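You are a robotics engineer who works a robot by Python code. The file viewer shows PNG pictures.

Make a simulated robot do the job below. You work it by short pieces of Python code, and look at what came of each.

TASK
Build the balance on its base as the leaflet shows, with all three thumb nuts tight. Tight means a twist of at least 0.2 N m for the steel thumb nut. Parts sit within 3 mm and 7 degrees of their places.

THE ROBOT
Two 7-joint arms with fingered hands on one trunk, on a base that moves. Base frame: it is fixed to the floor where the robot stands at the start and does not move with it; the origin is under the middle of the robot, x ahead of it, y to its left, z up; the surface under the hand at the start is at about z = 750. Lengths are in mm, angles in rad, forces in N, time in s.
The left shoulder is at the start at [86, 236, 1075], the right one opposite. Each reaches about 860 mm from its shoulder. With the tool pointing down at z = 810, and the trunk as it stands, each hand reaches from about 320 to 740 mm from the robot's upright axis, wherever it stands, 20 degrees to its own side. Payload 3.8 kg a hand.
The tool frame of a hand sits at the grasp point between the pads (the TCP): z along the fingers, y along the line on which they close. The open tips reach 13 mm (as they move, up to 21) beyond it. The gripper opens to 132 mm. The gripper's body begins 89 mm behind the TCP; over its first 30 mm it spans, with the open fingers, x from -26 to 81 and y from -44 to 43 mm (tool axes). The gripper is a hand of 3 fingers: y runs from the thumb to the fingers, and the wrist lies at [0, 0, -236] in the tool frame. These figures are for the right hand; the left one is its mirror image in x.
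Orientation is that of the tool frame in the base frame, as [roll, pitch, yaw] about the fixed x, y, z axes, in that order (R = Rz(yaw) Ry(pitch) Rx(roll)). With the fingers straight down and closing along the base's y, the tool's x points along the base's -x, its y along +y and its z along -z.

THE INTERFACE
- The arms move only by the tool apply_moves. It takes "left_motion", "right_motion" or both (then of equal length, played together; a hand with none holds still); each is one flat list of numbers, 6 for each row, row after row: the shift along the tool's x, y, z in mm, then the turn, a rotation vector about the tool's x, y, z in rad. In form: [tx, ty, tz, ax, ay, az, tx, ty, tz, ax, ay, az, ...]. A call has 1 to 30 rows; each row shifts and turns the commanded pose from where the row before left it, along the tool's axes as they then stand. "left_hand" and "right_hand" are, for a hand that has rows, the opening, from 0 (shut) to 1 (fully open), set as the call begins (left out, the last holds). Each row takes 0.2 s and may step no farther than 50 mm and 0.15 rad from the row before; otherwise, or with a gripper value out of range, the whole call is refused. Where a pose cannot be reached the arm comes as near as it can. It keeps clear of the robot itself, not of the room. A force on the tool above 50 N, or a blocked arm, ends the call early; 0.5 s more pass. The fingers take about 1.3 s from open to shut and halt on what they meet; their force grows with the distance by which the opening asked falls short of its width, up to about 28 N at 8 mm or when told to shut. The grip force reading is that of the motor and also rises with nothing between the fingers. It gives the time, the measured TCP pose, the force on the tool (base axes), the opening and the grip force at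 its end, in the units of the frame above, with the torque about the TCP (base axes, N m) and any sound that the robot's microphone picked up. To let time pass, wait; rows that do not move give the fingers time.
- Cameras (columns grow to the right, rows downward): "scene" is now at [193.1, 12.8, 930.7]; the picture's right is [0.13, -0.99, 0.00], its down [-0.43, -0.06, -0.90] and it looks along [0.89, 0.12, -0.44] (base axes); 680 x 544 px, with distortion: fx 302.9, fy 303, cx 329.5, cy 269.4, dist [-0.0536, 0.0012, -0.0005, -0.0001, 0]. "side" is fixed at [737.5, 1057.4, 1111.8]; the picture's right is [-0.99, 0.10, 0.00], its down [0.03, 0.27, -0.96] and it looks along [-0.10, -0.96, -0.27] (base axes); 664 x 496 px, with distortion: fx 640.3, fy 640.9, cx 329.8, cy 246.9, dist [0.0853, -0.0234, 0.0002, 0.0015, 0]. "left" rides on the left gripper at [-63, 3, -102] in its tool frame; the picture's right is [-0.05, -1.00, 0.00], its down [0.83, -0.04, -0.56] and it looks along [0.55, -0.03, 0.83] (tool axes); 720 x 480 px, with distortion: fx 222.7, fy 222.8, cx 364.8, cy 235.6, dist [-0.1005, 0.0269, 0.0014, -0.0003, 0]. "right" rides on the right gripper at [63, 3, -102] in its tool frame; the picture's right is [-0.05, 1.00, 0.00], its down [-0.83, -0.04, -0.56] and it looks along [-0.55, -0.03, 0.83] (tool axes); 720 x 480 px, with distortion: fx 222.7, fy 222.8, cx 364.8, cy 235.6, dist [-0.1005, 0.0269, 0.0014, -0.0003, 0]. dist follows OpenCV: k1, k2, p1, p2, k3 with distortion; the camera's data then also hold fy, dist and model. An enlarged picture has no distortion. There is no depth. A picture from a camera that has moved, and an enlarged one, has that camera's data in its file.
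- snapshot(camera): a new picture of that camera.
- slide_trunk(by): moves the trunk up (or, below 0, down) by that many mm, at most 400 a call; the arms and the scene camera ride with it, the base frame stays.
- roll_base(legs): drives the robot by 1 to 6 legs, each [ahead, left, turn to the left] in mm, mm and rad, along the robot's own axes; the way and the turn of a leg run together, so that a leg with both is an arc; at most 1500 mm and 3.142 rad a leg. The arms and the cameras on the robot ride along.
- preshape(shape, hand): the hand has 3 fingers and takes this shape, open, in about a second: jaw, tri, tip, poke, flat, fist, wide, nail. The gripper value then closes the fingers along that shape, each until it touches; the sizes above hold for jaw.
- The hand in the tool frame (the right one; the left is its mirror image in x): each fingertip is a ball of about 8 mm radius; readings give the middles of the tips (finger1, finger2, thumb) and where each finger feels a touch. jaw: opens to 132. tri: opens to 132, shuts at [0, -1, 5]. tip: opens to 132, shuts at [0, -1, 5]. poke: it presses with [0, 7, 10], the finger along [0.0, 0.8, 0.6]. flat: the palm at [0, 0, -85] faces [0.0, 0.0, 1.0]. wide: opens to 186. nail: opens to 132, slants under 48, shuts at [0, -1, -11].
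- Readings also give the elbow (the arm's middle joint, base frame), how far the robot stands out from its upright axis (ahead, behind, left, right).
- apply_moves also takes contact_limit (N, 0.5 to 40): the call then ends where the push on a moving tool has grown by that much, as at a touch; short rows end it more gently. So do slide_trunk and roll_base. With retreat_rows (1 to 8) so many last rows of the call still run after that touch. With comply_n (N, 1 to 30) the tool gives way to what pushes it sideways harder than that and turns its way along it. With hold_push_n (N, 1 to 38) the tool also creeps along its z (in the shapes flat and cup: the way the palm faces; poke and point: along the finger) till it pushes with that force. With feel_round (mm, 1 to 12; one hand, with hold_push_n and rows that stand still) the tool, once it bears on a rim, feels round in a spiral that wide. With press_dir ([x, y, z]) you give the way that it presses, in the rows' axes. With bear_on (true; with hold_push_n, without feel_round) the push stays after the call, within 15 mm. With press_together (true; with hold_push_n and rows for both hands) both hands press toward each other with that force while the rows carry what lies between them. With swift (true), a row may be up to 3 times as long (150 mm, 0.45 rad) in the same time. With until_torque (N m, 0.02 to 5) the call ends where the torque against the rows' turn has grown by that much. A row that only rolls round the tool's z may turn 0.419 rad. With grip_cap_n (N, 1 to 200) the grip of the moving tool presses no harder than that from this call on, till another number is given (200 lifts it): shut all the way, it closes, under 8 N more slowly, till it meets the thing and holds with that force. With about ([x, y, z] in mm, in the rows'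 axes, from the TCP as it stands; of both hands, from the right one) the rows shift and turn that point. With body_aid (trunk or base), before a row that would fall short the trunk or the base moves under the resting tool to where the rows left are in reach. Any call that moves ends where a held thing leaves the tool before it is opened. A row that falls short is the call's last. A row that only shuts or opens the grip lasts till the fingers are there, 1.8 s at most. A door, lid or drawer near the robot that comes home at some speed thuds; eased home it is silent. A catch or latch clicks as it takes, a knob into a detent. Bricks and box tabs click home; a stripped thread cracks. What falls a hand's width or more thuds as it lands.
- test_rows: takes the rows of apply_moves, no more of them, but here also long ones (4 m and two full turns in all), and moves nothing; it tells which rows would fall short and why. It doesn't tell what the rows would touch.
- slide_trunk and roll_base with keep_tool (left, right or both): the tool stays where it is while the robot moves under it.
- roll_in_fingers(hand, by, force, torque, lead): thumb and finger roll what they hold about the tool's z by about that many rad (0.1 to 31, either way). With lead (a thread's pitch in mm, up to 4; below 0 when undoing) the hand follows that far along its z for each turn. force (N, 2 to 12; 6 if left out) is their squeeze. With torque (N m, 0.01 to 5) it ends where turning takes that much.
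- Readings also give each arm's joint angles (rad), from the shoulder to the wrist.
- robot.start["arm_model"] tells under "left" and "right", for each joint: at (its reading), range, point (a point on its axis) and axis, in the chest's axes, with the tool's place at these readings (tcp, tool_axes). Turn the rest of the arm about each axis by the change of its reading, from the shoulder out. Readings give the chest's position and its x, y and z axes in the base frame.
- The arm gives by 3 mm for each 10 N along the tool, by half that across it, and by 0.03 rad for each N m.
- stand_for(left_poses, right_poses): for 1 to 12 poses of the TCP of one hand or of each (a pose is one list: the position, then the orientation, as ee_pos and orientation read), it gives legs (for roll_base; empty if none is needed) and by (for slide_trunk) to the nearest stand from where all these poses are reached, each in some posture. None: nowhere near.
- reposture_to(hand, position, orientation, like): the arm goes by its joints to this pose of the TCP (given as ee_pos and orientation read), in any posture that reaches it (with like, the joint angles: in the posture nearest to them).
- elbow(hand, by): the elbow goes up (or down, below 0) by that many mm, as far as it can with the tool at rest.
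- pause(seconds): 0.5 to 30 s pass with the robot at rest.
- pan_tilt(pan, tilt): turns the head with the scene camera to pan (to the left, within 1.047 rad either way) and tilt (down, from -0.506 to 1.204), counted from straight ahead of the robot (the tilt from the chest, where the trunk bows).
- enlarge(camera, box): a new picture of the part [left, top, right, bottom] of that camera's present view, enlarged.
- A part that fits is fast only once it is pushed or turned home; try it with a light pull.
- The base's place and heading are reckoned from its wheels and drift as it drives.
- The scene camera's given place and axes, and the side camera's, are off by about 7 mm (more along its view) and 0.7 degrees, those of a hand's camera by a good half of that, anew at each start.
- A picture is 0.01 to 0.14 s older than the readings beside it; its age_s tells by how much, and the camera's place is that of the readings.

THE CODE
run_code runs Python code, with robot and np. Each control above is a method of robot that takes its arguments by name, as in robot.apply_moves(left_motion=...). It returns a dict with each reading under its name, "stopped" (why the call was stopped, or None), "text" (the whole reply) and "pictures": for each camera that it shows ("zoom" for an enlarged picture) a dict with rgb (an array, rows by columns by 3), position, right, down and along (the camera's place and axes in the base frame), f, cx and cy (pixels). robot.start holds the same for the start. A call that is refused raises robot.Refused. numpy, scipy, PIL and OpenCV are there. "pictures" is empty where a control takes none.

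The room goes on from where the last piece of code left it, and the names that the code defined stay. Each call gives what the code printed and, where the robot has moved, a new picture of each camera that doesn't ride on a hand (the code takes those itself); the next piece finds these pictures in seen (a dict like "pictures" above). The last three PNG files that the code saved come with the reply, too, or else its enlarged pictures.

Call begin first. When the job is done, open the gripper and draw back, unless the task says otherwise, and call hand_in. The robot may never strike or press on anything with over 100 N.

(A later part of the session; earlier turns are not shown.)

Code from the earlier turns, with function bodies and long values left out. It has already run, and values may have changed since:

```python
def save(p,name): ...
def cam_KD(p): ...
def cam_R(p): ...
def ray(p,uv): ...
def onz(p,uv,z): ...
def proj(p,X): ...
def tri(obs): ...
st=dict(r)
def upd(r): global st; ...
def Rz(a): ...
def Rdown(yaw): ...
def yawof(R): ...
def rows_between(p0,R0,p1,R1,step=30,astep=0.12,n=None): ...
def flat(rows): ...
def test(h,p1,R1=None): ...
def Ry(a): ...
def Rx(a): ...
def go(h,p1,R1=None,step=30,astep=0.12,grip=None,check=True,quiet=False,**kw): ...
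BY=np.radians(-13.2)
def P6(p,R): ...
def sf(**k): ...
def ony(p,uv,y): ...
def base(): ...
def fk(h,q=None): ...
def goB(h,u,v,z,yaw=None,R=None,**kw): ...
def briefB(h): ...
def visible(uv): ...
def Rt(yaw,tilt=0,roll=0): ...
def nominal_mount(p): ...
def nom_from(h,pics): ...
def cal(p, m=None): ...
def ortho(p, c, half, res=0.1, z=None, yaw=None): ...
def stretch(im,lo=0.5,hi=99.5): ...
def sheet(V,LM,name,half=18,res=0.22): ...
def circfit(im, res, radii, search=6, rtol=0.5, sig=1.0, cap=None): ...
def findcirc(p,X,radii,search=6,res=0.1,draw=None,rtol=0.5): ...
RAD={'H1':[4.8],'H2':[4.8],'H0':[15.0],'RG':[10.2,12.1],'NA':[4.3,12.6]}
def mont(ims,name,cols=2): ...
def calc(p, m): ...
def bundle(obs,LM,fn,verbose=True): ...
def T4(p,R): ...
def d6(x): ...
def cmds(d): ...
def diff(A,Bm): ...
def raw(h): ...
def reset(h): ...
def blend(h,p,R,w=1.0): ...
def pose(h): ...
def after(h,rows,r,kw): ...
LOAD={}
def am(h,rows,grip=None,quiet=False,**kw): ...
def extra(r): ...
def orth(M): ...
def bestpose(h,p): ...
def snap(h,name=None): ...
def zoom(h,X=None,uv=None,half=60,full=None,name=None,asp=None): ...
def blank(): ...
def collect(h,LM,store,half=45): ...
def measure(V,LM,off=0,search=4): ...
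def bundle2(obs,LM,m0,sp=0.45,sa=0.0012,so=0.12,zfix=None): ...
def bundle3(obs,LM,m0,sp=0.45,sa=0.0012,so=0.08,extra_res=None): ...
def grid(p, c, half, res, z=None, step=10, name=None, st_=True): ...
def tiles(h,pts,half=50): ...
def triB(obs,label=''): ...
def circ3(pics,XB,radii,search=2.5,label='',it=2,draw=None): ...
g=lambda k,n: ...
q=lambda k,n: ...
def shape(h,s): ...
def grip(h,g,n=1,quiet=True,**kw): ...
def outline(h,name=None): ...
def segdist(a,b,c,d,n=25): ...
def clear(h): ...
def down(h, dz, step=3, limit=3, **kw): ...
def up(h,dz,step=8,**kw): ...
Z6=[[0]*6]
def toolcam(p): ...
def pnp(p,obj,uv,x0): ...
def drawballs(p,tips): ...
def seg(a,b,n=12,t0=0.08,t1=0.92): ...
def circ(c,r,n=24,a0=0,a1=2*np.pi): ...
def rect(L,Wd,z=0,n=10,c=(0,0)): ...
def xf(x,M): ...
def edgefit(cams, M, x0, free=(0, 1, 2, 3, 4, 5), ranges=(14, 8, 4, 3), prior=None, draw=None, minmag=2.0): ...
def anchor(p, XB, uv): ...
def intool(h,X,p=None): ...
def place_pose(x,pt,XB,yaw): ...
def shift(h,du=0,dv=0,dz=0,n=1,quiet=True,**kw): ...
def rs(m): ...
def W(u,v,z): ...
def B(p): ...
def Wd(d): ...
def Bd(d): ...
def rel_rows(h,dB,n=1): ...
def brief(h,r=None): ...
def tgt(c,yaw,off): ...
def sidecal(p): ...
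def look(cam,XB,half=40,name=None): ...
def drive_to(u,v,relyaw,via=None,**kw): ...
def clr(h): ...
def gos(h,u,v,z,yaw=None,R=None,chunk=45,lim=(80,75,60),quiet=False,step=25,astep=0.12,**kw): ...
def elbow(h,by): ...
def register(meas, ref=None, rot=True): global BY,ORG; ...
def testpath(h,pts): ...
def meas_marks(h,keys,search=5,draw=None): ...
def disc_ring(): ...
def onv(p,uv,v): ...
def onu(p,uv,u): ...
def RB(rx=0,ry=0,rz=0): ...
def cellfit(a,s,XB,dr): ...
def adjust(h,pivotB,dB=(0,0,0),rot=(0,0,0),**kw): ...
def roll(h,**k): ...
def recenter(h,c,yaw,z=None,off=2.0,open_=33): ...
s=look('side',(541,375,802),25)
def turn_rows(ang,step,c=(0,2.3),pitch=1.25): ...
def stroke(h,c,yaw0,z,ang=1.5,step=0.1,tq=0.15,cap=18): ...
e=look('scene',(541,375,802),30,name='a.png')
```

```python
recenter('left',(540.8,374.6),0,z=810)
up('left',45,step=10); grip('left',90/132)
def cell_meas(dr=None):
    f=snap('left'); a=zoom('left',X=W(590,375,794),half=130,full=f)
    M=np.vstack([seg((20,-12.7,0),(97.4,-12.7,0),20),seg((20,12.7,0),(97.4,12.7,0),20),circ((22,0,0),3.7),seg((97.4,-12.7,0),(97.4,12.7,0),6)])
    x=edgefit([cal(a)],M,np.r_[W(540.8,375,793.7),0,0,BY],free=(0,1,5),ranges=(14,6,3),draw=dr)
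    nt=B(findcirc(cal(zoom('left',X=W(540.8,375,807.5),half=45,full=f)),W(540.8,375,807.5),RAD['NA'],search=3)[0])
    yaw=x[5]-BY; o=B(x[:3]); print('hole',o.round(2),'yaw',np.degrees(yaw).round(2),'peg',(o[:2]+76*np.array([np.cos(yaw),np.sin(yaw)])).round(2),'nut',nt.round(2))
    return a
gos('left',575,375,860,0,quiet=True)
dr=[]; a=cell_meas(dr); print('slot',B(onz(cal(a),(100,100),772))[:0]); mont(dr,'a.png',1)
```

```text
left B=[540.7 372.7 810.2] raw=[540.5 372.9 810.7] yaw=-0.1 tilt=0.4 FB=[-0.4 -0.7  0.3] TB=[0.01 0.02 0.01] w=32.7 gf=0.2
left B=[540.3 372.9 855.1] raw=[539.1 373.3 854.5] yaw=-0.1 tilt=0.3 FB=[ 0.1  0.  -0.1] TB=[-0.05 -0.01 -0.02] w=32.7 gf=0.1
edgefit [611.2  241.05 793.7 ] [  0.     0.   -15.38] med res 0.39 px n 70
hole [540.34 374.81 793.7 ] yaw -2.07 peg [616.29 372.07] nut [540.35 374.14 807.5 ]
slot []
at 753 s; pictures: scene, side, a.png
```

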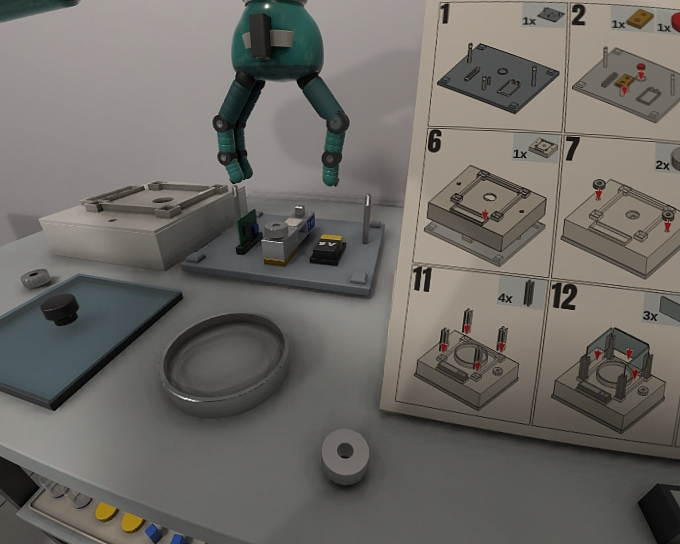

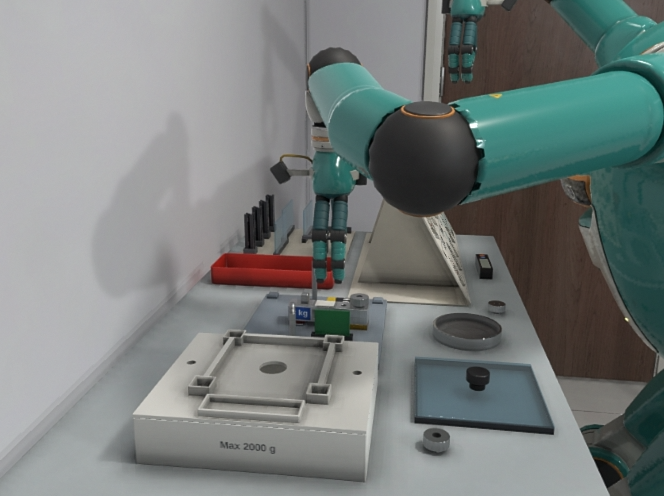

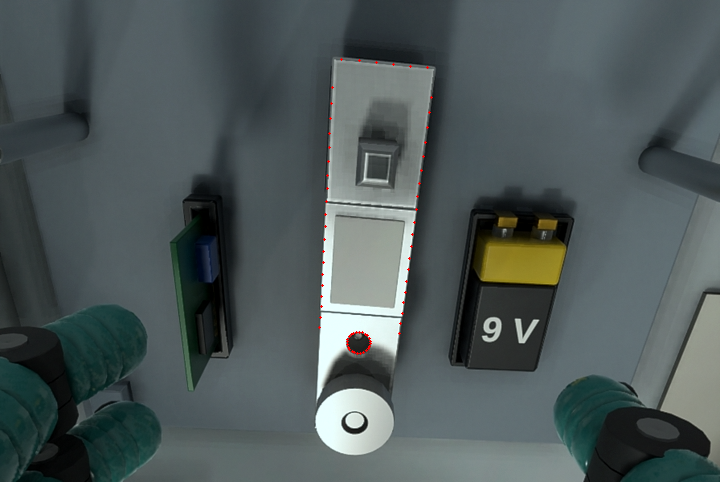

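```python
grip('left',46/132); ft=np.array(st['left_fingertips']); print(ft)
ty=ft[2][1]+8.5   # thumb's inner surface, tool y
v0=371.6-12.7-ty-3
gos('left',625,v0,840,0,quiet=True); r=down('left',52,step=4,limit=3)
def cell_now():
    a=zoom('left',uv=(360,245),half=130); dr=[]
    M=np.vstack([seg((20,-12.7,0),(65,-12.7,0),14),seg((20,12.7,0),(65,12.7,0),14),circ((22,0,0),3.7),seg((97.4,-12.7,0),(97.4,12.7,0),6),seg((88,12.7,0),(97.4,12.7,0),4),seg((90,-12.7,0),(97.4,-12.7,0),4)])
    x=edgefit([cal(a)],M,np.r_[W(540.6,374.8,793.7),0,0,BY+np.radians(cy)],free=(0,1,5),ranges=(10,5,3),draw=dr)
    print('   cell yaw',np.degrees(x[5]-BY).round(2)); return np.degrees(x[5]-BY),dr[0]
cy=-2; cy,im0=cell_now()
r=shift('left',0,4.5,0,n=9,quiet=False,contact_limit=8)
cy,im1=cell_now()
mont([im0,im1],'a.png',2)
```

```text
[[-11.4  29.5   4.5]
 [ 12.1  30.1   4.9]
 [  0.3 -31.6   3.7]]
left B=[624.7 379.1 788. ] raw=[623.  378.9 788.9] yaw=-0.0 tilt=0.3 FB=[-0.5  0.3  0.1] TB=[-0.01  0.01  0.01] w=45.7 gf=0.0
edgefit [612.27 241.02 793.7 ] [  0.     0.   -15.39] med res 0.11 px n 66
   cell yaw -2.08
left B=[624.7 383.5 788. ] raw=[625.3 382.6 788.2] yaw=-0.1 tilt=0.3 FB=[-0.6  0.1  0.2] TB=[-0.01  0.01  0.02] w=46.0 gf=0.0
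   >> left_touch: [-, -, [0.0, -23.8, 4.3]]
edgefit [611.49 241.68 793.7 ] [  0.     0.   -15.33] med res 0.48 px n 66
   cell yaw -2.01
at 761 s; pictures: scene, side, a.png
```

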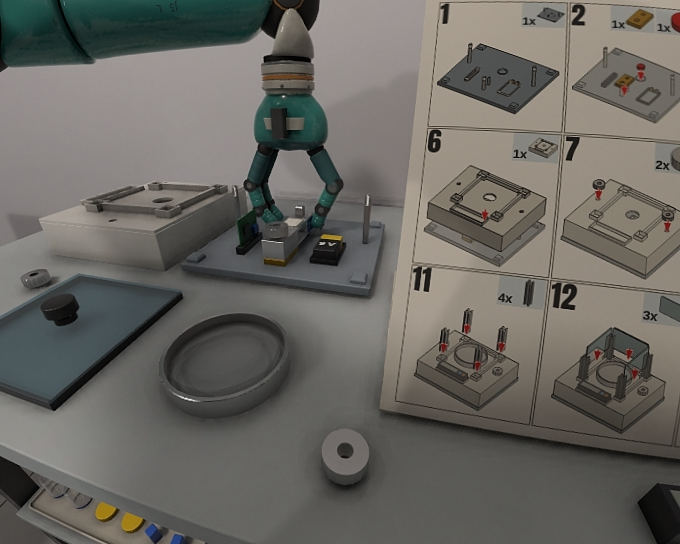

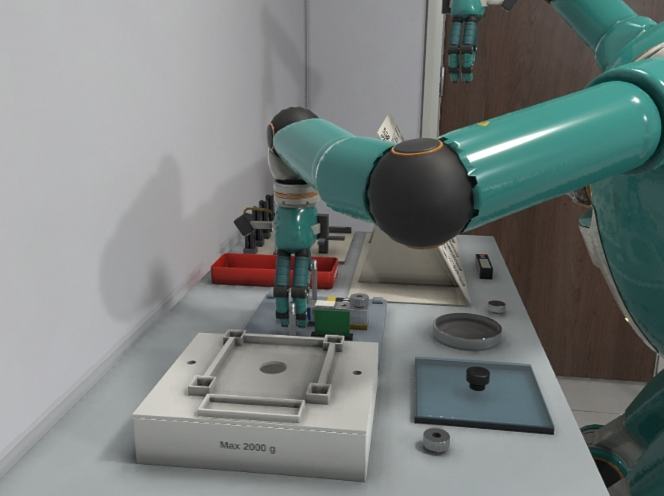

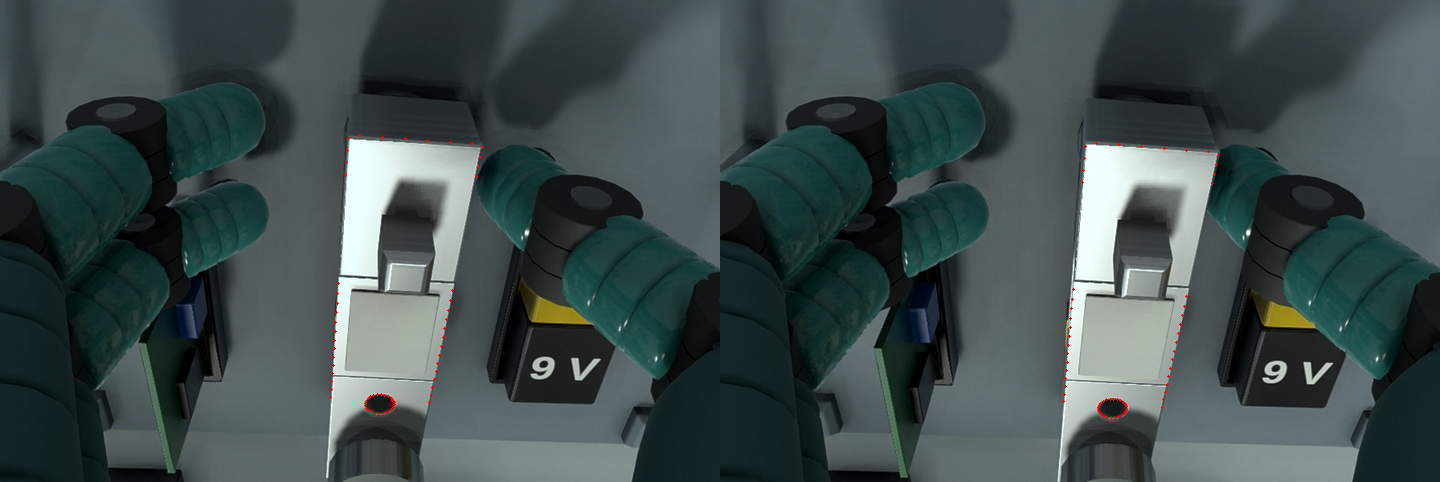

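```python
print(clear('left'))
for i in range(7):
    r=shift('left',0,1.0,0,n=2,quiet=True); r=am('left',Z6*2,quiet=True); brief('left')
    cy,im1=cell_now()
    if cy>-0.1 or abs(Bd(st['left_force'])[1])>9: break
mont([im1],'a.png',1)
```

```text
leaflet top to axes: upper arm 359 forearm 174 hand 174; elbow [ 468.  637. 1003.]
left B=[624.8 384.3 787.9] raw=[625.  382.3 786.8] yaw=-0.1 tilt=0.3 FB=[-0.2 -0.  -0.4] TB=[-0.01 -0.01  0.01] w=46.2 gf=0.1
edgefit [612.62 241.49 793.7 ] [  0.     0.   -15.33] med res 0.49 px n 66
   cell yaw -2.02
left B=[624.7 385.2 788. ] raw=[623.9 384.7 788.6] yaw=-0.1 tilt=0.3 FB=[ 1.3 -1.9 -0.2] TB=[-0.04 -0.02  0.02] w=46.6 gf=0.1
edgefit [611.76 241.62 793.7 ] [  0.     0.   -15.18] med res 0.44 px n 66
   cell yaw -1.87
left B=[624.7 386.2 788. ] raw=[624.3 384.6 788.8] yaw=-0.1 tilt=0.3 FB=[-0.4 -2.6  0.4] TB=[-0.04  0.01 -0.03] w=45.2 gf=0.1
edgefit [611.84 242.27 793.7 ] [  0.     0.   -15.02] med res 0.44 px n 66
   cell yaw -1.7
left B=[624.7 387.2 788. ] raw=[624.3 384.2 789.1] yaw=-0.1 tilt=0.3 FB=[ 0.9 -3.8 -1.1] TB=[ 0.   -0.02  0.03] w=46.3 gf=0.0
edgefit [611.39 241.42 793.7 ] [  0.     0.   -14.99] med res 0.45 px n 66
   cell yaw -1.67
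left B=[624.7 388.2 788. ] raw=[625.  385.8 789.1] yaw=-0.1 tilt=0.5 FB=[ 0.9 -6.   0.5] TB=[-0.08  0.01  0.03] w=44.6 gf=0.1
edgefit [612.18 242.9  793.7 ] [  0.     0.   -14.77] med res 0.46 px n 66
   cell yaw -1.46
left B=[624.7 389.2 788. ] raw=[625.3 385.9 788.5] yaw=-0.1 tilt=0.4 FB=[ 0.1 -6.2 -0.1] TB=[-0.06 -0.   -0.03] w=46.2 gf=0.0
edgefit [611.16 241.55 793.7 ] [  0.     0.   -14.51] med res 0.51 px n 66
   cell yaw -1.19
left B=[624.7 390.2 788. ] raw=[625.8 386.9 788.8] yaw=-0.1 tilt=0.4 FB=[ 0.8 -7.2 -0.8] TB=[-0.02  0.01 -0.01] w=46.4 gf=0.1
edgefit [612.13 241.35 793.7 ] [  0.     0.   -14.08] med res 0.45 px n 66
   cell yaw -0.76
at 770 s; pictures: scene, side, a.png
```

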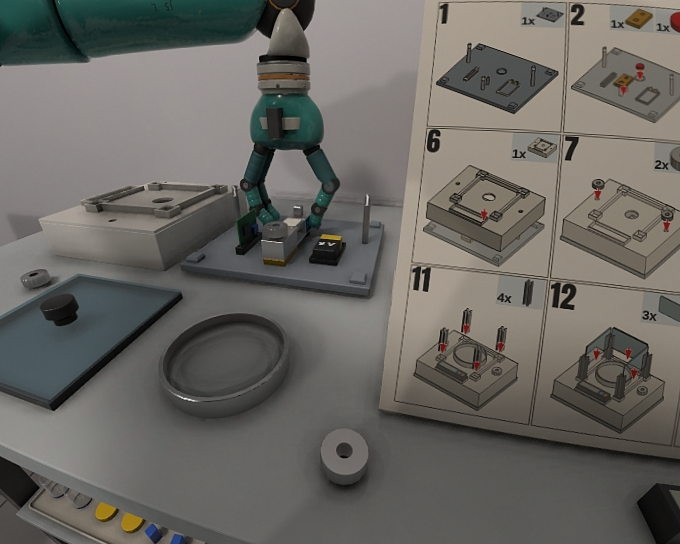

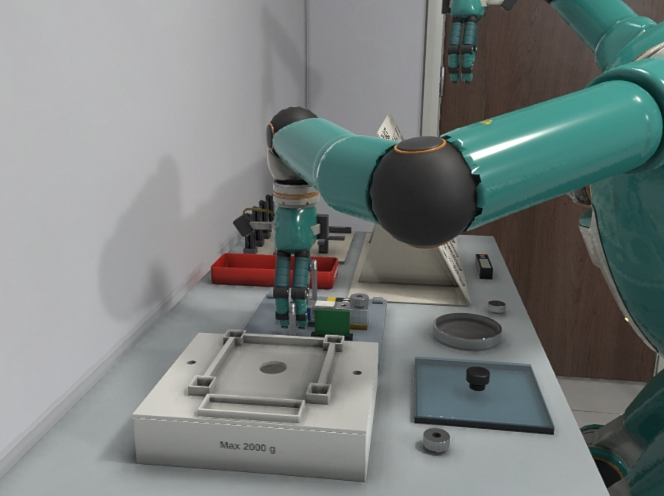

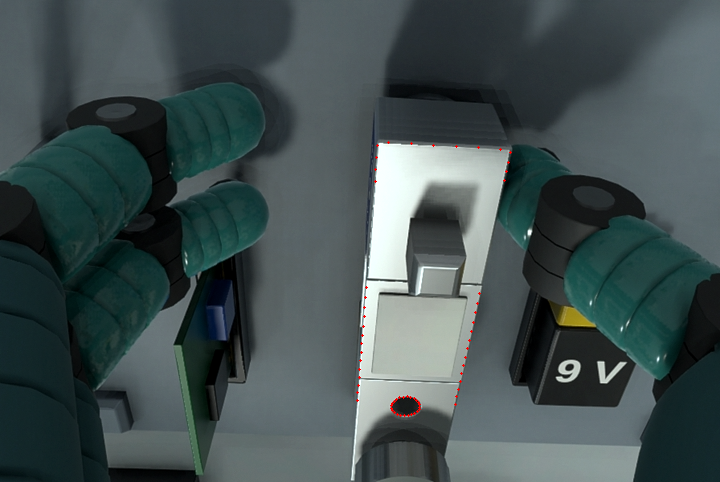

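```python
r=shift('left',0,1.0,0,n=2,quiet=True); r=am('left',Z6*2,quiet=True); brief('left'); cy,im1=cell_now()
shift('left',0,-11,0,n=5); cy,im1=cell_now()
up('left',65,step=10); grip('left',1.0)
gos('left',590,375,875,0,quiet=True)
dr=[]; a=cell_meas(dr)
RAD['SL']=[3.0]; RAD['SR']=[3.0]
d2=[]; m1=meas_marks('left',['SL','SR'],search=3,draw=d2); print({k:B(v) for k,v in m1.items()})
mont(dr+d2,'a.png',3)
```

```text
left B=[624.7 391.2 788. ] raw=[624.8 388.9 788.5] yaw=-0.1 tilt=0.3 FB=[ 0.9 -6.9 -2. ] TB=[-0.    0.01  0.03] w=45.5 gf=0.1
edgefit [612.41 243.6  793.7 ] [  0.     0.   -14.78] med res 0.86 px n 61
   cell yaw -1.47
edgefit [612.7  240.67 793.7 ] [  0.     0.   -12.39] med res 0.43 px n 66
   cell yaw 0.92
left B=[624.7 380.2 853. ] raw=[624.6 379.1 853.3] yaw=-0.1 tilt=0.1 FB=[-0.3  0.5  0.2] TB=[ 0.05 -0.02 -0.01] w=45.5 gf=0.0
edgefit [611.95 240.69 793.7 ] [  0.     0.   -12.37] med res 0.07 px n 70
hole [541.14 374.63 793.7 ] yaw 0.94 peg [617.13 375.88] nut [541.48 374.32 807.5 ]
{'SL': array([617.682, 463.711, 829.3  ]), 'SR': array([617.133, 284.494, 829.3  ])}
at 777 s; pictures: scene, side
```

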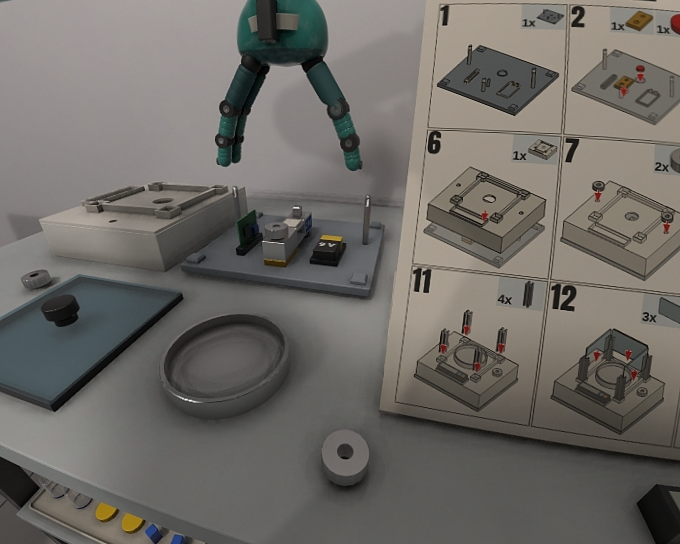

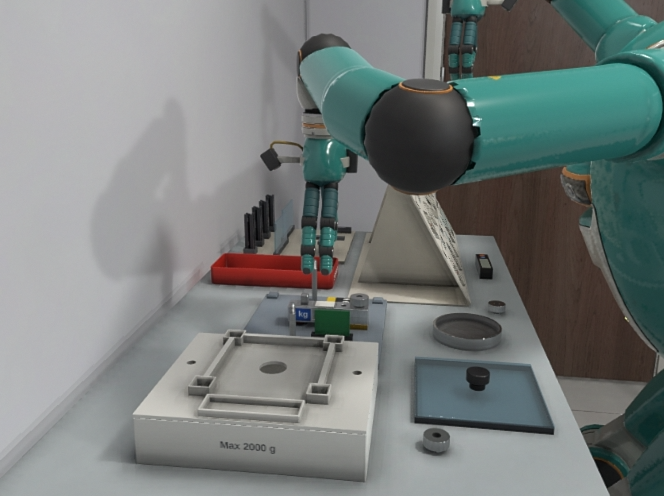

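```python
grip('left',33/132)
t=tgt((540.8,374.6),35,(0,2.2)); gos('left',*t,840,35,quiet=True); down('left',840-808.8,step=4,limit=3)
r=grip('left',0,n=6,grip_cap_n=25,quiet=False)
def tighten(h,target=0.33,maxang=1.2,step=0.02,n=3):
    tot=0; log=[]
    while tot<maxang:
        r=am(h,turn_rows(step*n,step*1.001),quiet=True,until_torque=0.25); tot+=step*n
        tz=st[h+'_torque'][2]; log.append((round(np.degrees(yawof(raw(h)[1])-BY),1),tz))
        if 'heard' in r['text']: extra(r)
        if tz>=target: break
    print(log); brief(h); return tz
tz=tighten('left')
e=look('scene',(541,375,802),30,name='a.png')
```

```text
left B=[542.1 372.8 808.9] raw=[542.5 373.5 808.9] yaw=35.0 tilt=0.1 FB=[-0.3  0.1 -0.1] TB=[-0.02 -0.01  0.02] w=31.4 gf=0.1
left B=[542.1 372.8 808.9] raw=[542.2 373.4 808.4] yaw=35.0 tilt=0.1 FB=[-0.6 -1.3  0. ] TB=[ 0.02  0.04 -0.02] w=17.3 gf=16.9
   >> left_mean force: [-0.61, -0.35, 0.09] | left_touch: [[-7.8, 12.4, 5.0], [6.9, 11.7, 4.4], [-1.0, -10.0, 4.0]] | right_mean force: [0.12, 0.1, -0.09]
[(np.float64(31.9), 0.08), (np.float64(28.3), 0.12), (np.float64(25.2), 0.19), (np.float64(21.8), 0.18), (np.float64(18.2), 0.22), (np.float64(15.0), 0.21), (np.float64(11.2), 0.21), (np.float64(8.0), 0.22), (np.float64(4.5), 0.26), (np.float64(1.1), 0.24), (np.float64(-2.3), 0.26), (np.float64(-6.1), 0.26), (np.float64(-9.2), 0.24), (np.float64(-12.8), 0.25), (np.float64(-15.9), 0.28), (np.float64(-19.6), 0.31), (np.float64(-22.9), 0.27), (np.float64(-26.1), 0.3), (np.float64(-30.0), 0.32), (np.float64(-33.4), 0.36)]
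left B=[539.6 372.7 808.7] raw=[540.5 372.1 808.8] yaw=-33.7 tilt=0.2 FB=[-4.8 -2.4  0.6] TB=[0.04 0.03 0.36] w=17.8 gf=25.2
at 802 s; pictures: scene, side, a.png
```

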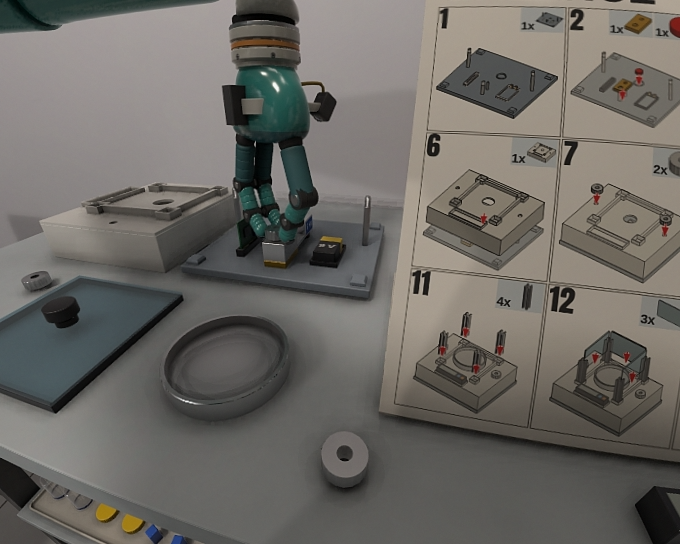

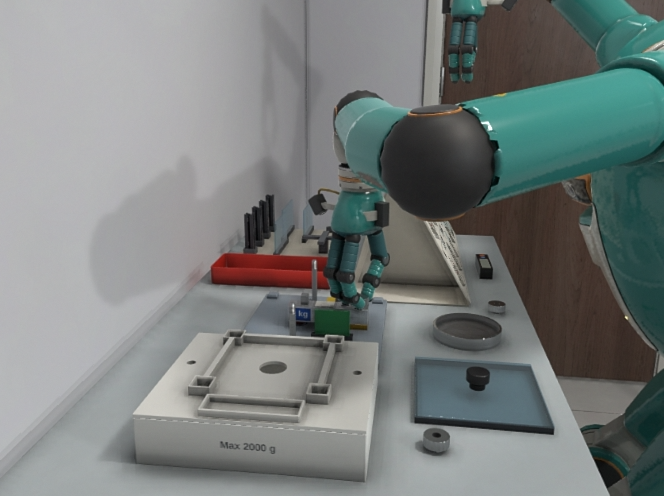

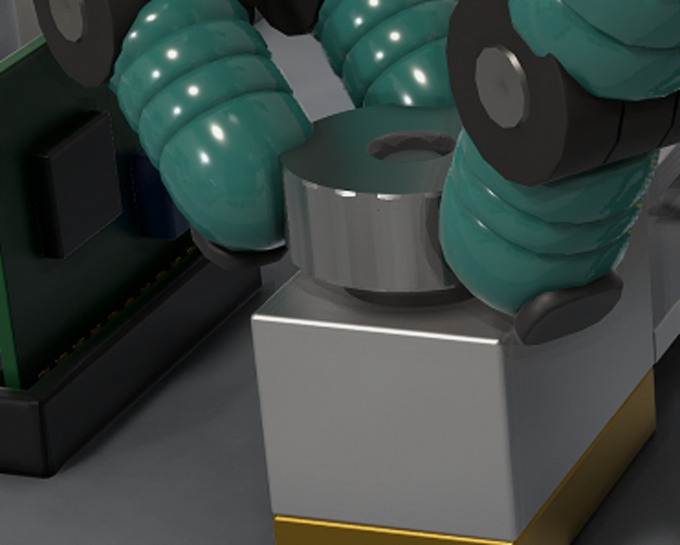

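```python
r=am('left',Z6*3); 
recenter('left',(540.8,374.6),0,z=810)
up('left',55,step=10); grip('left',1.0)
gos('left',590,375,875,0,quiet=True)
dr=[]; a=cell_meas(dr)
m1=meas_marks('left',['SL','SR'],search=3); print({k:B(v) for k,v in m1.items()})
s=look('side',(580,375,790),55)
mont(dr+[s['rgb']],'a.png',2)
```

```text
left B=[539.6 372.7 808.7] raw=[540.5 372.1 808.8] yaw=-33.7 tilt=0.2 FB=[-4.6 -1.6 -0.2] TB=[0.06 0.05 0.35] w=17.8 gf=25.2
   >> left_mean force: [-5.08, -0.72, -0.08] | left_touch: [[-7.2, 11.1, 4.0], [7.2, 12.5, 5.2], [0.5, -11.0, 4.3]] | right_mean force: [-0.02, -0.13, 0.02]
left B=[541.  372.7 810. ] raw=[543.7 373.4 810.1] yaw=-0.0 tilt=0.1 FB=[-0.8  0.1  0. ] TB=[-0.02 -0.01 -0.04] w=33.2 gf=0.0
left B=[541.  372.6 865.1] raw=[541.4 372.  866.4] yaw=-0.1 tilt=0.1 FB=[-0.4  0.6  0. ] TB=[-0.02  0.01 -0.04] w=33.2 gf=0.0
edgefit [610.25 240.58 793.7 ] [  0.     0.   -12.93] med res 0.04 px n 70
hole [539.51 374.13 793.7 ] yaw 0.39 peg [615.51 374.65] nut [539.78 373.85 807.5 ]
{'SL': array([616.047, 463.5  , 829.3  ]), 'SR': array([615.699, 283.915, 829.3  ])}
at 811 s; pictures: scene, side, a.png
```

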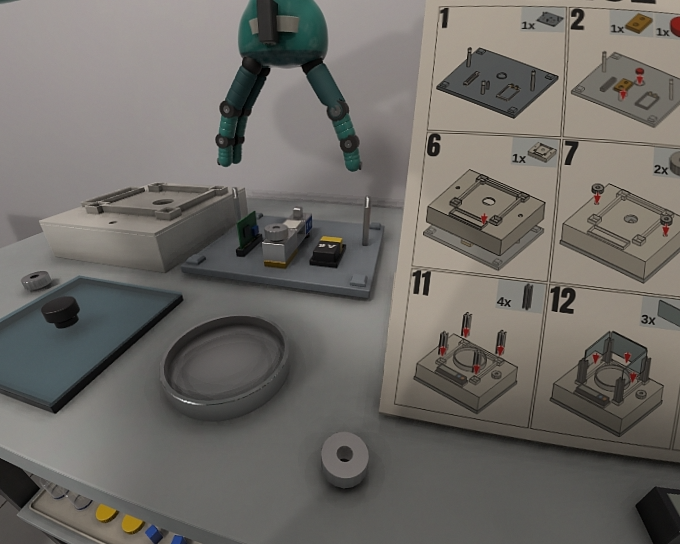

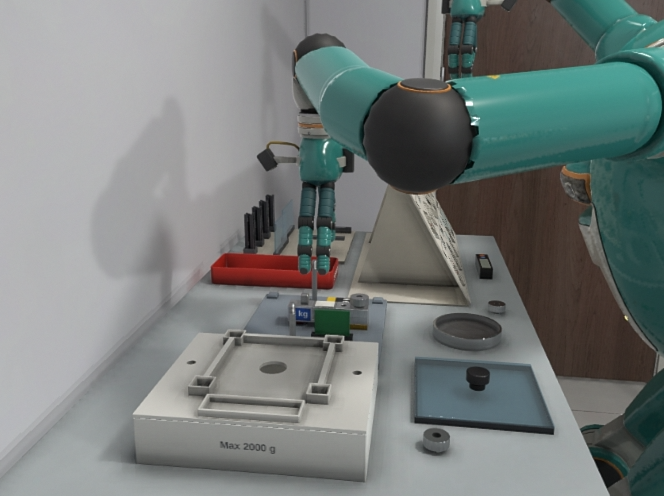

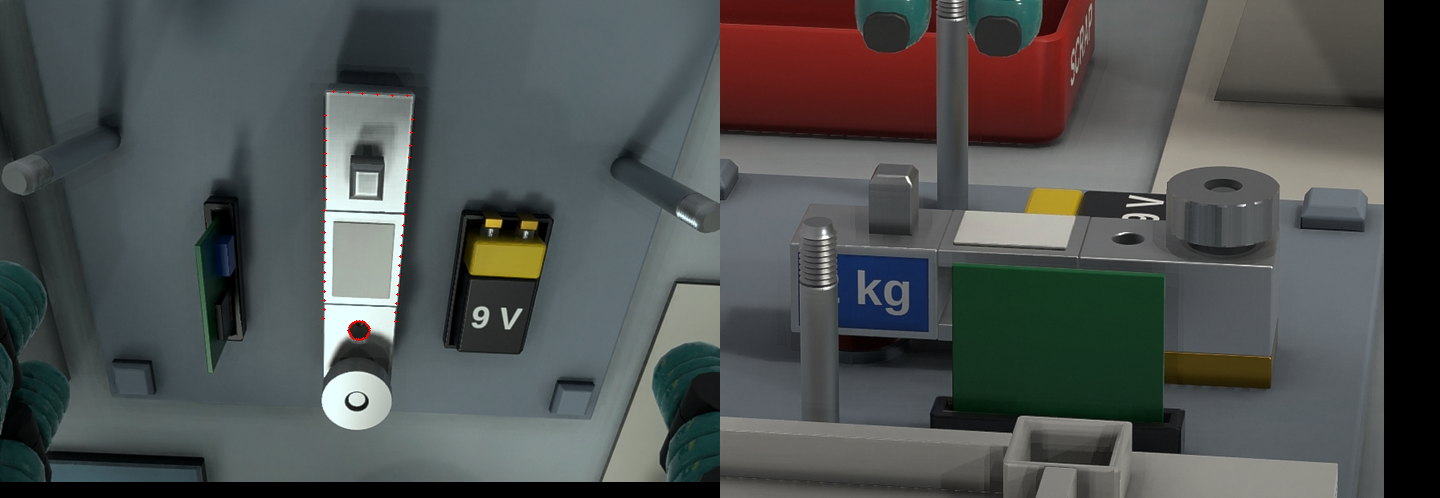

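```python
gos('left',620,500,920,0,quiet=True); shape('left','jaw')
gos('left',630,595,930,R=Rt(0,-20))
Ha=zoom('left',X=W(615,598,803),half=190,name='a.png')
gos('left',615,590,930,R=Rt(90,-5))
Hb=zoom('left',X=W(615,598,803),half=190,name='b.png')
s=look('side',(615,640,795),130,name='c.png')
```

```text
left B=[630.1 595.  930. ] raw=[631.8 595.5 929.9] yaw=-0.0 tilt=20.1 FB=[ 0.1 -0.4 -0.1] TB=[-0.01  0.03 -0.01] w=131.8 gf=0.0
   min clearance [388. 335. 307.] now [389. 383. 365.] elbow [ 292.  724. 1229.]
left B=[615.1 589.9 930. ] raw=[616.3 589.1 930.3] yaw=90.0 tilt=5.0 FB=[ 0.4 -0.3  0.2] TB=[0.01 0.01 0.  ] w=131.8 gf=0.2
   min clearance [389. 362. 351.] now [389. 374. 355.] elbow [ 362.  729. 1148.]
at 822 s; pictures: scene, side, a.png, b.png, c.png
```

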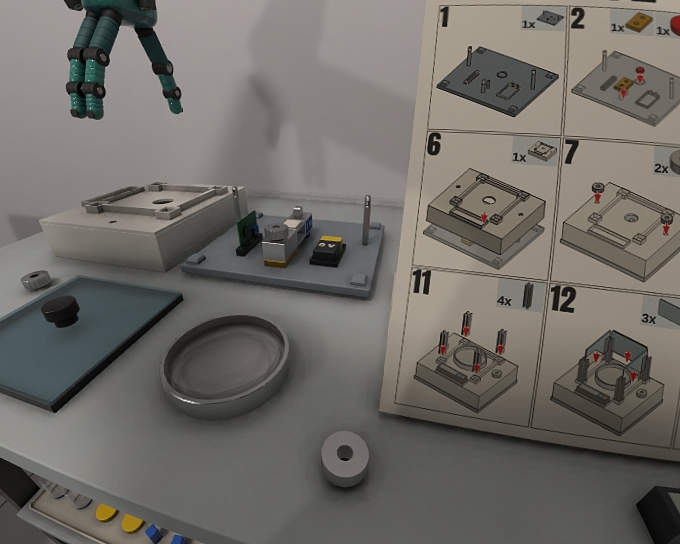

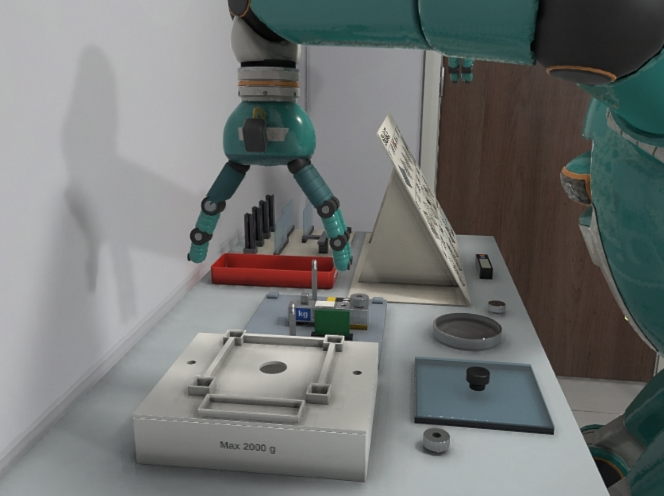

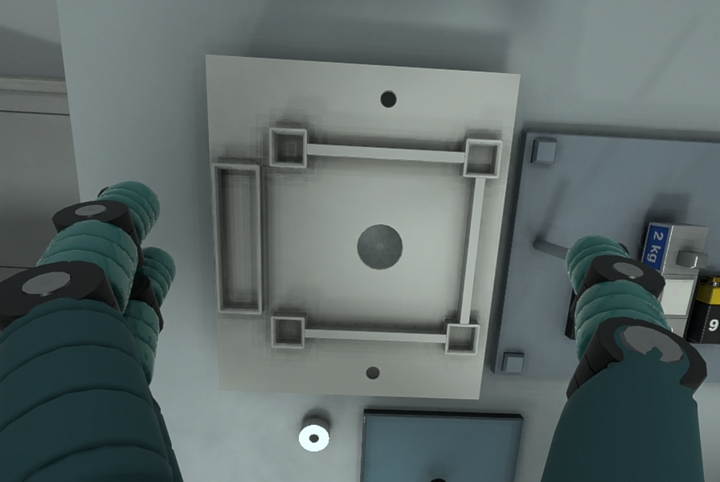

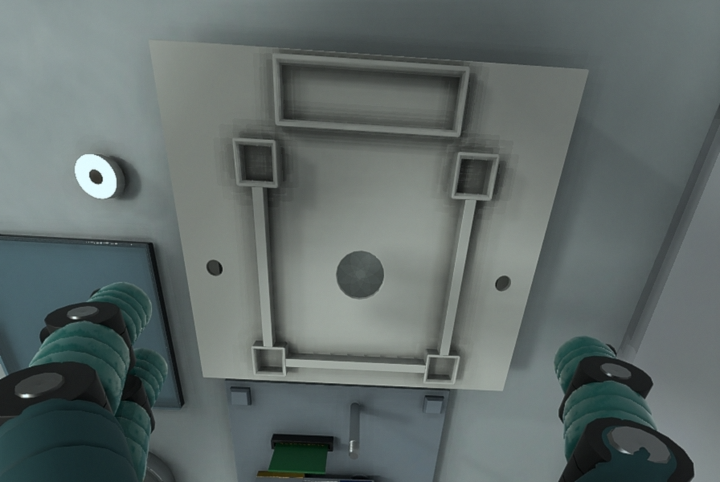

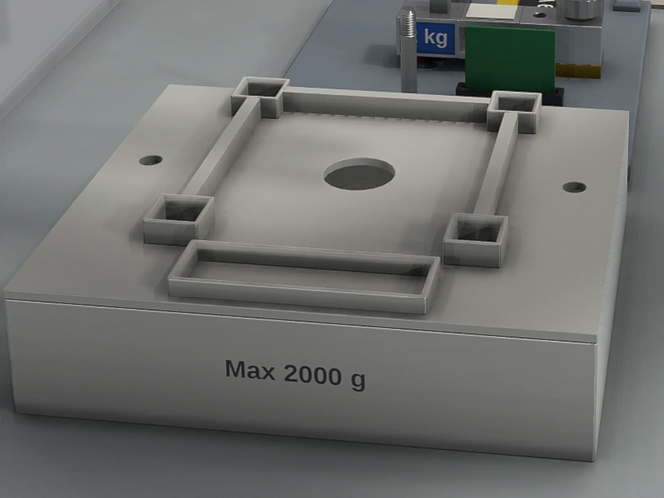

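```python
for n,o in [('corner far-front',[(Ha,(206,55)),(Hb,(588,69)),(s,(4,295))]),('corner near-front',[(Ha,(220,390)),(Hb,(150,41)),(s,(599,336))]),('corner far-back',[(Ha,(520,74)),(Hb,(503,390)),(s,(169,85))]),('corner near-back',[(Ha,(479,399)),(Hb,(203,377)),(s,(629,111))]),
 ('socket near-front outer corner',[(Ha,(272,347)),(Hb,(233,138)),(s,(500,247))]),('socket far-front outer corner',[(Ha,(269,127)),(Hb,(499,154)),(s,(143,220))]),('frame near-front',[(Ha,(219,312)),(Hb,(273,54)),(s,(426,300))]),('frame far-front',[(Ha,(212,163)),(Hb,(470,67)),(s,(168,279))])]:
    triB(o,n)
print('bottom front',onv(s,(16,413),693.5),onv(s,(594,461),693.5))
grid(Ha,(615,598,811.5),(100,85),0.17,name='a.png');
```

```text
corner far-front [723.63 693.31 799.38] [0.76, 1.01, 0.31]
corner near-front [507.42 693.26 800.49] [1.31, 1.32, 0.24]
corner far-back [723.   507.76 801.48] [1.08, 0.85, 0.35]
corner near-back [507.24 507.94 801.77] [0.82, 0.74, 0.34]
socket near-front outer corner [546.6  654.25 810.68] [1.3, 0.82, 0.68]
socket far-front outer corner [684.02 654.18 811.56] [0.69, 0.67, 0.21]
frame near-front [568.38 689.5  807.48] [1.09, 0.74, 0.46]
frame far-front [662.65 689.33 808.29] [0.97, 0.95, 0.23]
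bottom front [722.862 693.5   750.055] [508.143 693.5   750.033]
at 822 s; pictures: a.png
```

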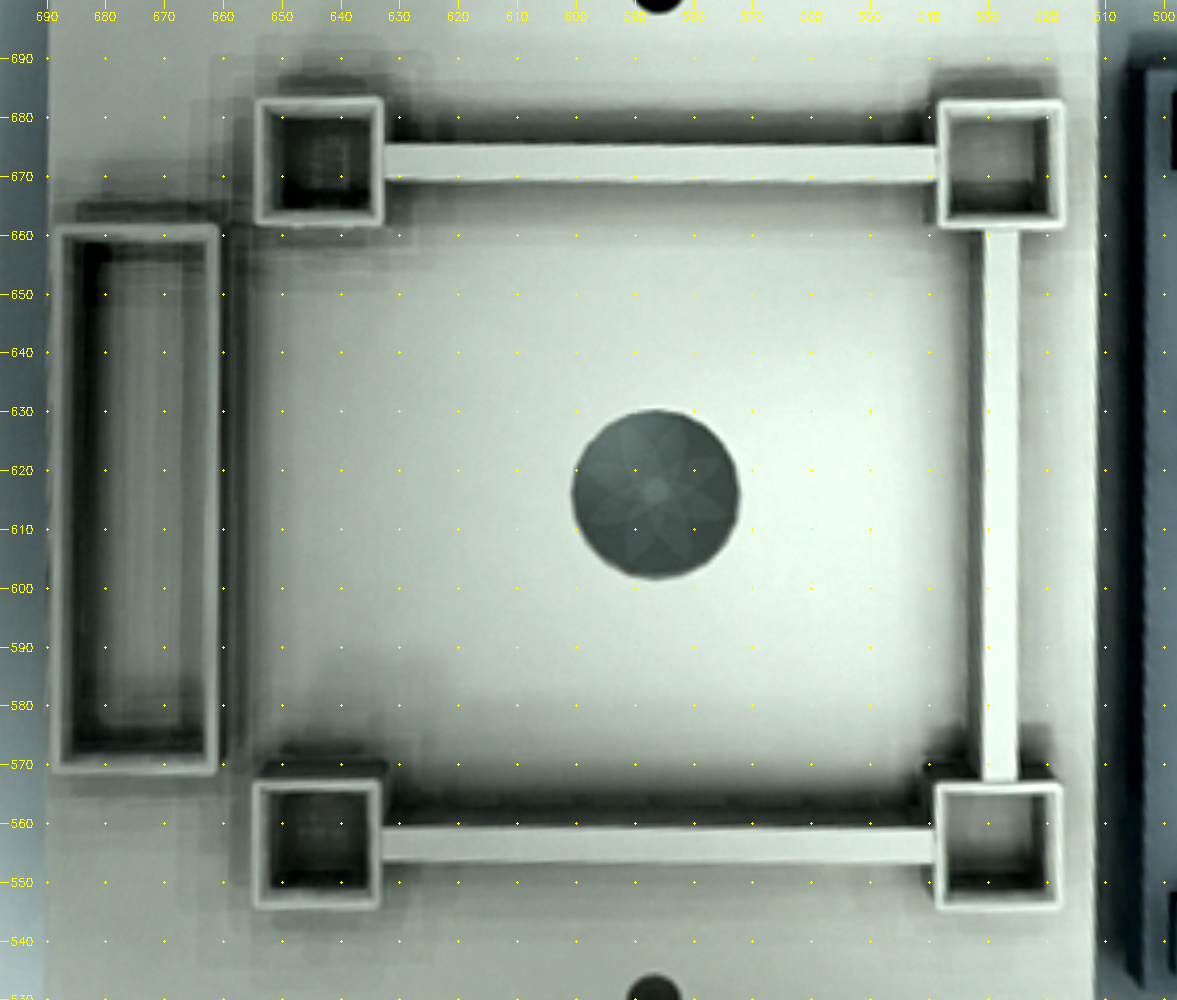

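```python
gos('left',615,595,920,0,quiet=True); gos('left',615.7,600,900,-90,quiet=True); grip('left',1.0)
gos('left',615.7,600,835,-90)
m1=meas_marks('left',['H0'],search=3); print({k:B(v) for k,v in m1.items()}); print(st['left_fingertips'])
h0=B(m1['H0']); gos('left',h0[0]+0.3,600,822,-90.2,quiet=True)
r=down('left',11,step=1,limit=3)
a=zoom('left',uv=(360,215),half=200); s=look('side',(615,600,815),110)
mont([a['rgb'],s['rgb']],'a.png',2)
```

```text
left B=[615.8 600.  835.1] raw=[617.1 600.3 835.9] yaw=-90.0 tilt=0.2 FB=[-0.2  0.1  0.6] TB=[0.01 0.01 0.  ] w=131.8 gf=0.1
   min clearance [391. 377. 373.] now [391. 377. 373.] elbow [ 356.  732. 1140.]
{'H0': array([615.975, 585.625, 801.404])}
[[-12.4, 74.1, 5.4], [11.9, 74.0, 5.3], [0.9, -74.8, 4.5]]
left B=[616.9 600.6 812.9] raw=[616.9 600.6 812.9] yaw=-90.2 tilt=0.1 FB=[-0.5  0.7  1.6] TB=[-0.   -0.04 -0.01] w=131.5 gf=0.0 STOP
   >> left_touch: [[-12.0, 73.9, 12.1], [12.7, 74.0, 13.1], [-0.9, -74.9, 12.5]] | stopped in row 10 (left hand): the force on the tool changed by as much as was asked; the commanded pose now lies on the row's line, as far along as the tool got
at 837 s; pictures: scene, side, a.png
```

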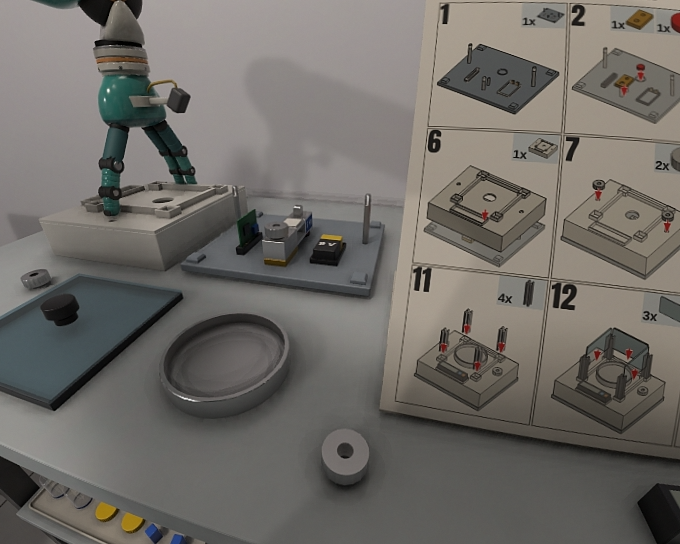

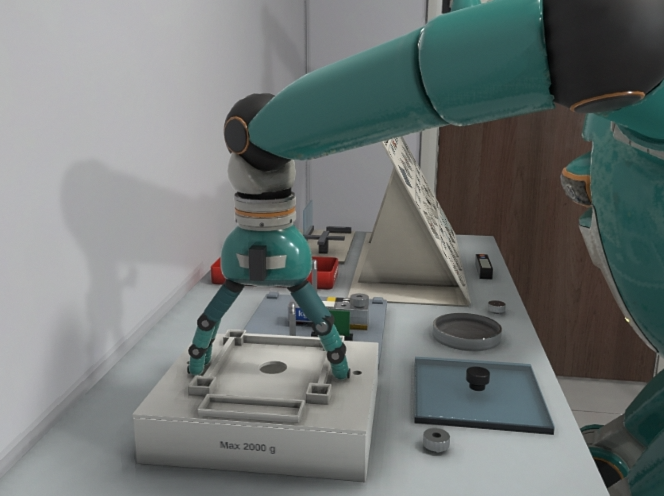

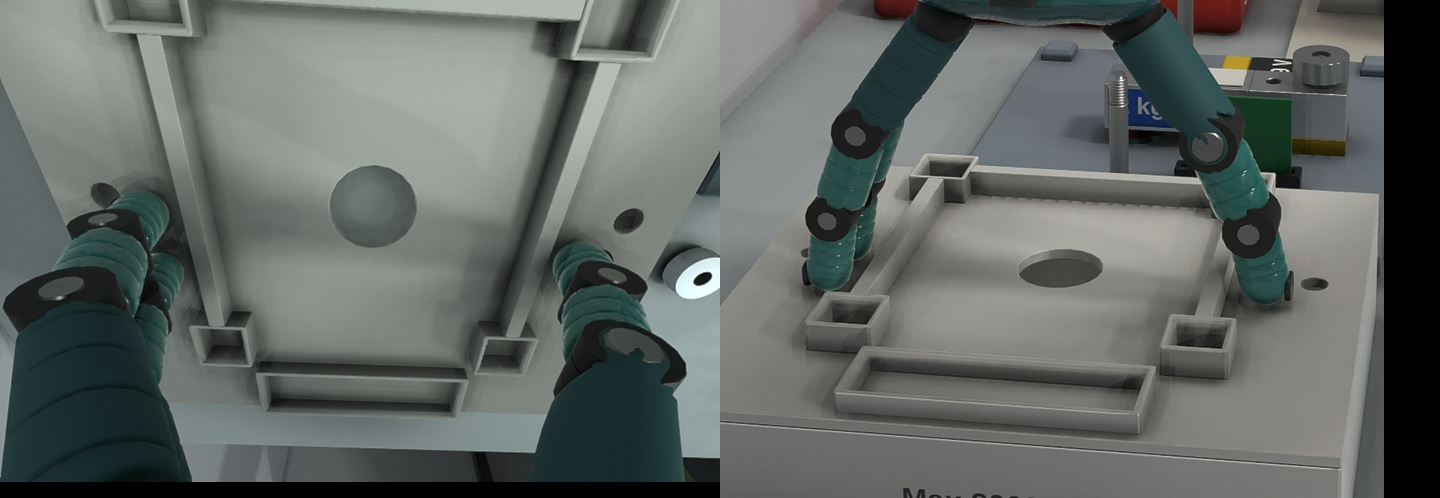

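```python
import inspect
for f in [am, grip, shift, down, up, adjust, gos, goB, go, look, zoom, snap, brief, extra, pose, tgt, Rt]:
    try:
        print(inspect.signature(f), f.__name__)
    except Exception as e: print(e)
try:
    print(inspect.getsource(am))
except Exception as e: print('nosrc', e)
print(LOAD)
print(st.keys() if isinstance(st,dict) else st)
blank()
snap('left','a.png')
```

```text
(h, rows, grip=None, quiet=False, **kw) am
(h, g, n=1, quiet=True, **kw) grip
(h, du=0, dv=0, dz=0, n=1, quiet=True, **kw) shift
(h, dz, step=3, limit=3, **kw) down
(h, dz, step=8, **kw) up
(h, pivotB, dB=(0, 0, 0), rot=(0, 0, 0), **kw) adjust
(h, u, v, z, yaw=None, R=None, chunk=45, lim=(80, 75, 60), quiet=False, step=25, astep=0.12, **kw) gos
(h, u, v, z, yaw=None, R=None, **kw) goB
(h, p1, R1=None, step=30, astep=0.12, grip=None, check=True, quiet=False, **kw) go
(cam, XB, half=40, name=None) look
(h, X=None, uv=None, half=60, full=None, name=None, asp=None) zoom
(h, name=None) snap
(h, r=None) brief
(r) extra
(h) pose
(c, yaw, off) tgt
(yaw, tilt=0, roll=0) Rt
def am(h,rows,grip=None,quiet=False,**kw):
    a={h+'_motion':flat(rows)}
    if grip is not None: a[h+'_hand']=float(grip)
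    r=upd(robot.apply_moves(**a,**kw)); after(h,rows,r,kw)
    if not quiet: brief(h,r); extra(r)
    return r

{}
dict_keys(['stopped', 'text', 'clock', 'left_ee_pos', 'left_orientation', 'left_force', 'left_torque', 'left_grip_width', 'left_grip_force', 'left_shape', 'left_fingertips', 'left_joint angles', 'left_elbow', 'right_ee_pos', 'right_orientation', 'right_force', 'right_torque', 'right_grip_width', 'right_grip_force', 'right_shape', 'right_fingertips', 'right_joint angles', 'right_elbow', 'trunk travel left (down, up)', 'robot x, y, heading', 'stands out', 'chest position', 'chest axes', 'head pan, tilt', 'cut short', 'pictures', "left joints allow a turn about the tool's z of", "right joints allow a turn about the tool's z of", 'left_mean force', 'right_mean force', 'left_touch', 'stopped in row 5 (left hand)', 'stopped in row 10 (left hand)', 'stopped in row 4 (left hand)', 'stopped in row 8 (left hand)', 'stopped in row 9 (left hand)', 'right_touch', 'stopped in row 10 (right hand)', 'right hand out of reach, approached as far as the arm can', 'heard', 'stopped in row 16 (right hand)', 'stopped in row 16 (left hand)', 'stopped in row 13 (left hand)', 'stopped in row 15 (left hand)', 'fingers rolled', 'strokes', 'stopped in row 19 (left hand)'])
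at 837 s; pictures: a.png
```

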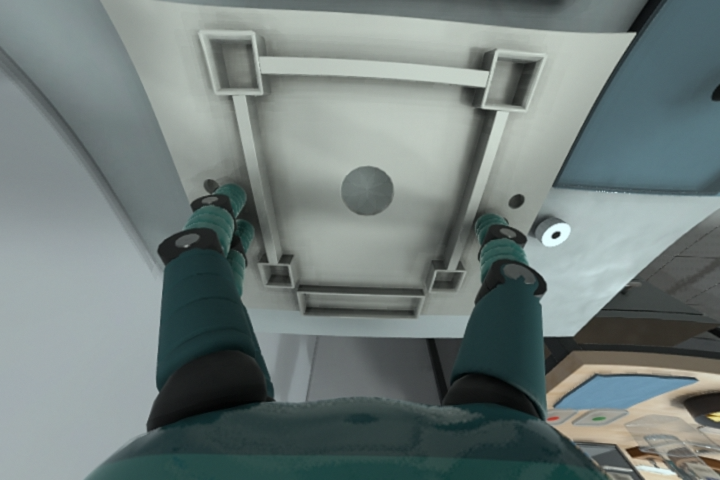

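```python
h='left'
brief(h)
r=am(h,[Z6]*3,hold_push_n=4)
r=am(h,[Z6]*8,grip=0,hold_push_n=4,grip_cap_n=200)
print(st['left_fingertips'],st.get('left_touch'))
p0=snap(h,'a.png')
s0=look('side',(525,586,790),60,'b.png')
```

```text
left B=[616.9 600.6 812.9] raw=[616.9 600.6 812.9] yaw=-90.2 tilt=0.1 FB=[-0.5  0.7  1.6] TB=[-0.   -0.04 -0.01] w=131.5 gf=0.0
Traceback (most recent call last):
  File "code111", line 3, in <module>
    r=am(h,[Z6]*3,hold_push_n=4)
  File "code21", line 26, in am
    a={h+'_motion':flat(rows)}
                   ~~~~^^^^^^
  File "code7", line 22, in flat
    def flat(rows): return [float(x) for r in rows for x in r]
                            ~~~~~^^^
TypeError: float() argument must be a string or a real number, not 'list'
at 837 s; pictures: none, as the robot has not moved
```

```python
print(Z6)
Z=[0]*6
r=am(h,[Z]*3,hold_push_n=4)
r=am(h,[Z]*8,grip=0,hold_push_n=4,grip_cap_n=200)
print(st['left_fingertips'],st.get('left_touch'))
p0=snap(h,'a.png')
s0=look('side',(525,586,790),60,'b.png')
```

```text
[[0, 0, 0, 0, 0, 0]]
left B=[617.2 600.5 812.4] raw=[617.2 600.5 812.4] yaw=-90.3 tilt=0.2 FB=[ 0.  -0.1  3.2] TB=[ 0.04  0.02 -0.03] w=132.1 gf=0.1
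   >> left_mean force: [-0.3, 0.41, 3.17] | left_touch: [[-11.8, 74.0, 12.5], [11.9, 74.5, 11.7], [0.5, -74.8, 12.6]] | right_mean force: [-0.22, -0.26, -0.14]
left B=[617.  600.3 813.2] raw=[617.  600.3 813.2] yaw=-90.3 tilt=0.2 FB=[-1.2 -0.4  4.3] TB=[ 0.03 -0.12  0.02] w=113.6 gf=27.8
   >> left_mean force: [0.23, 0.22, 4.13] | left_touch: [[-12.4, 61.3, 6.2], [11.1, 60.6, 5.8], [-0.1, -62.3, 3.7]] | right_mean force: [-0.02, -0.31, 0.03]
[[-12.7, 65.0, 5.4], [12.0, 64.5, 5.4], [0.0, -67.6, 4.4]] [[-12.4, 61.3, 6.2], [11.1, 60.6, 5.8], [-0.1, -62.3, 3.7]]
at 840 s; pictures: scene, side, a.png, b.png
```

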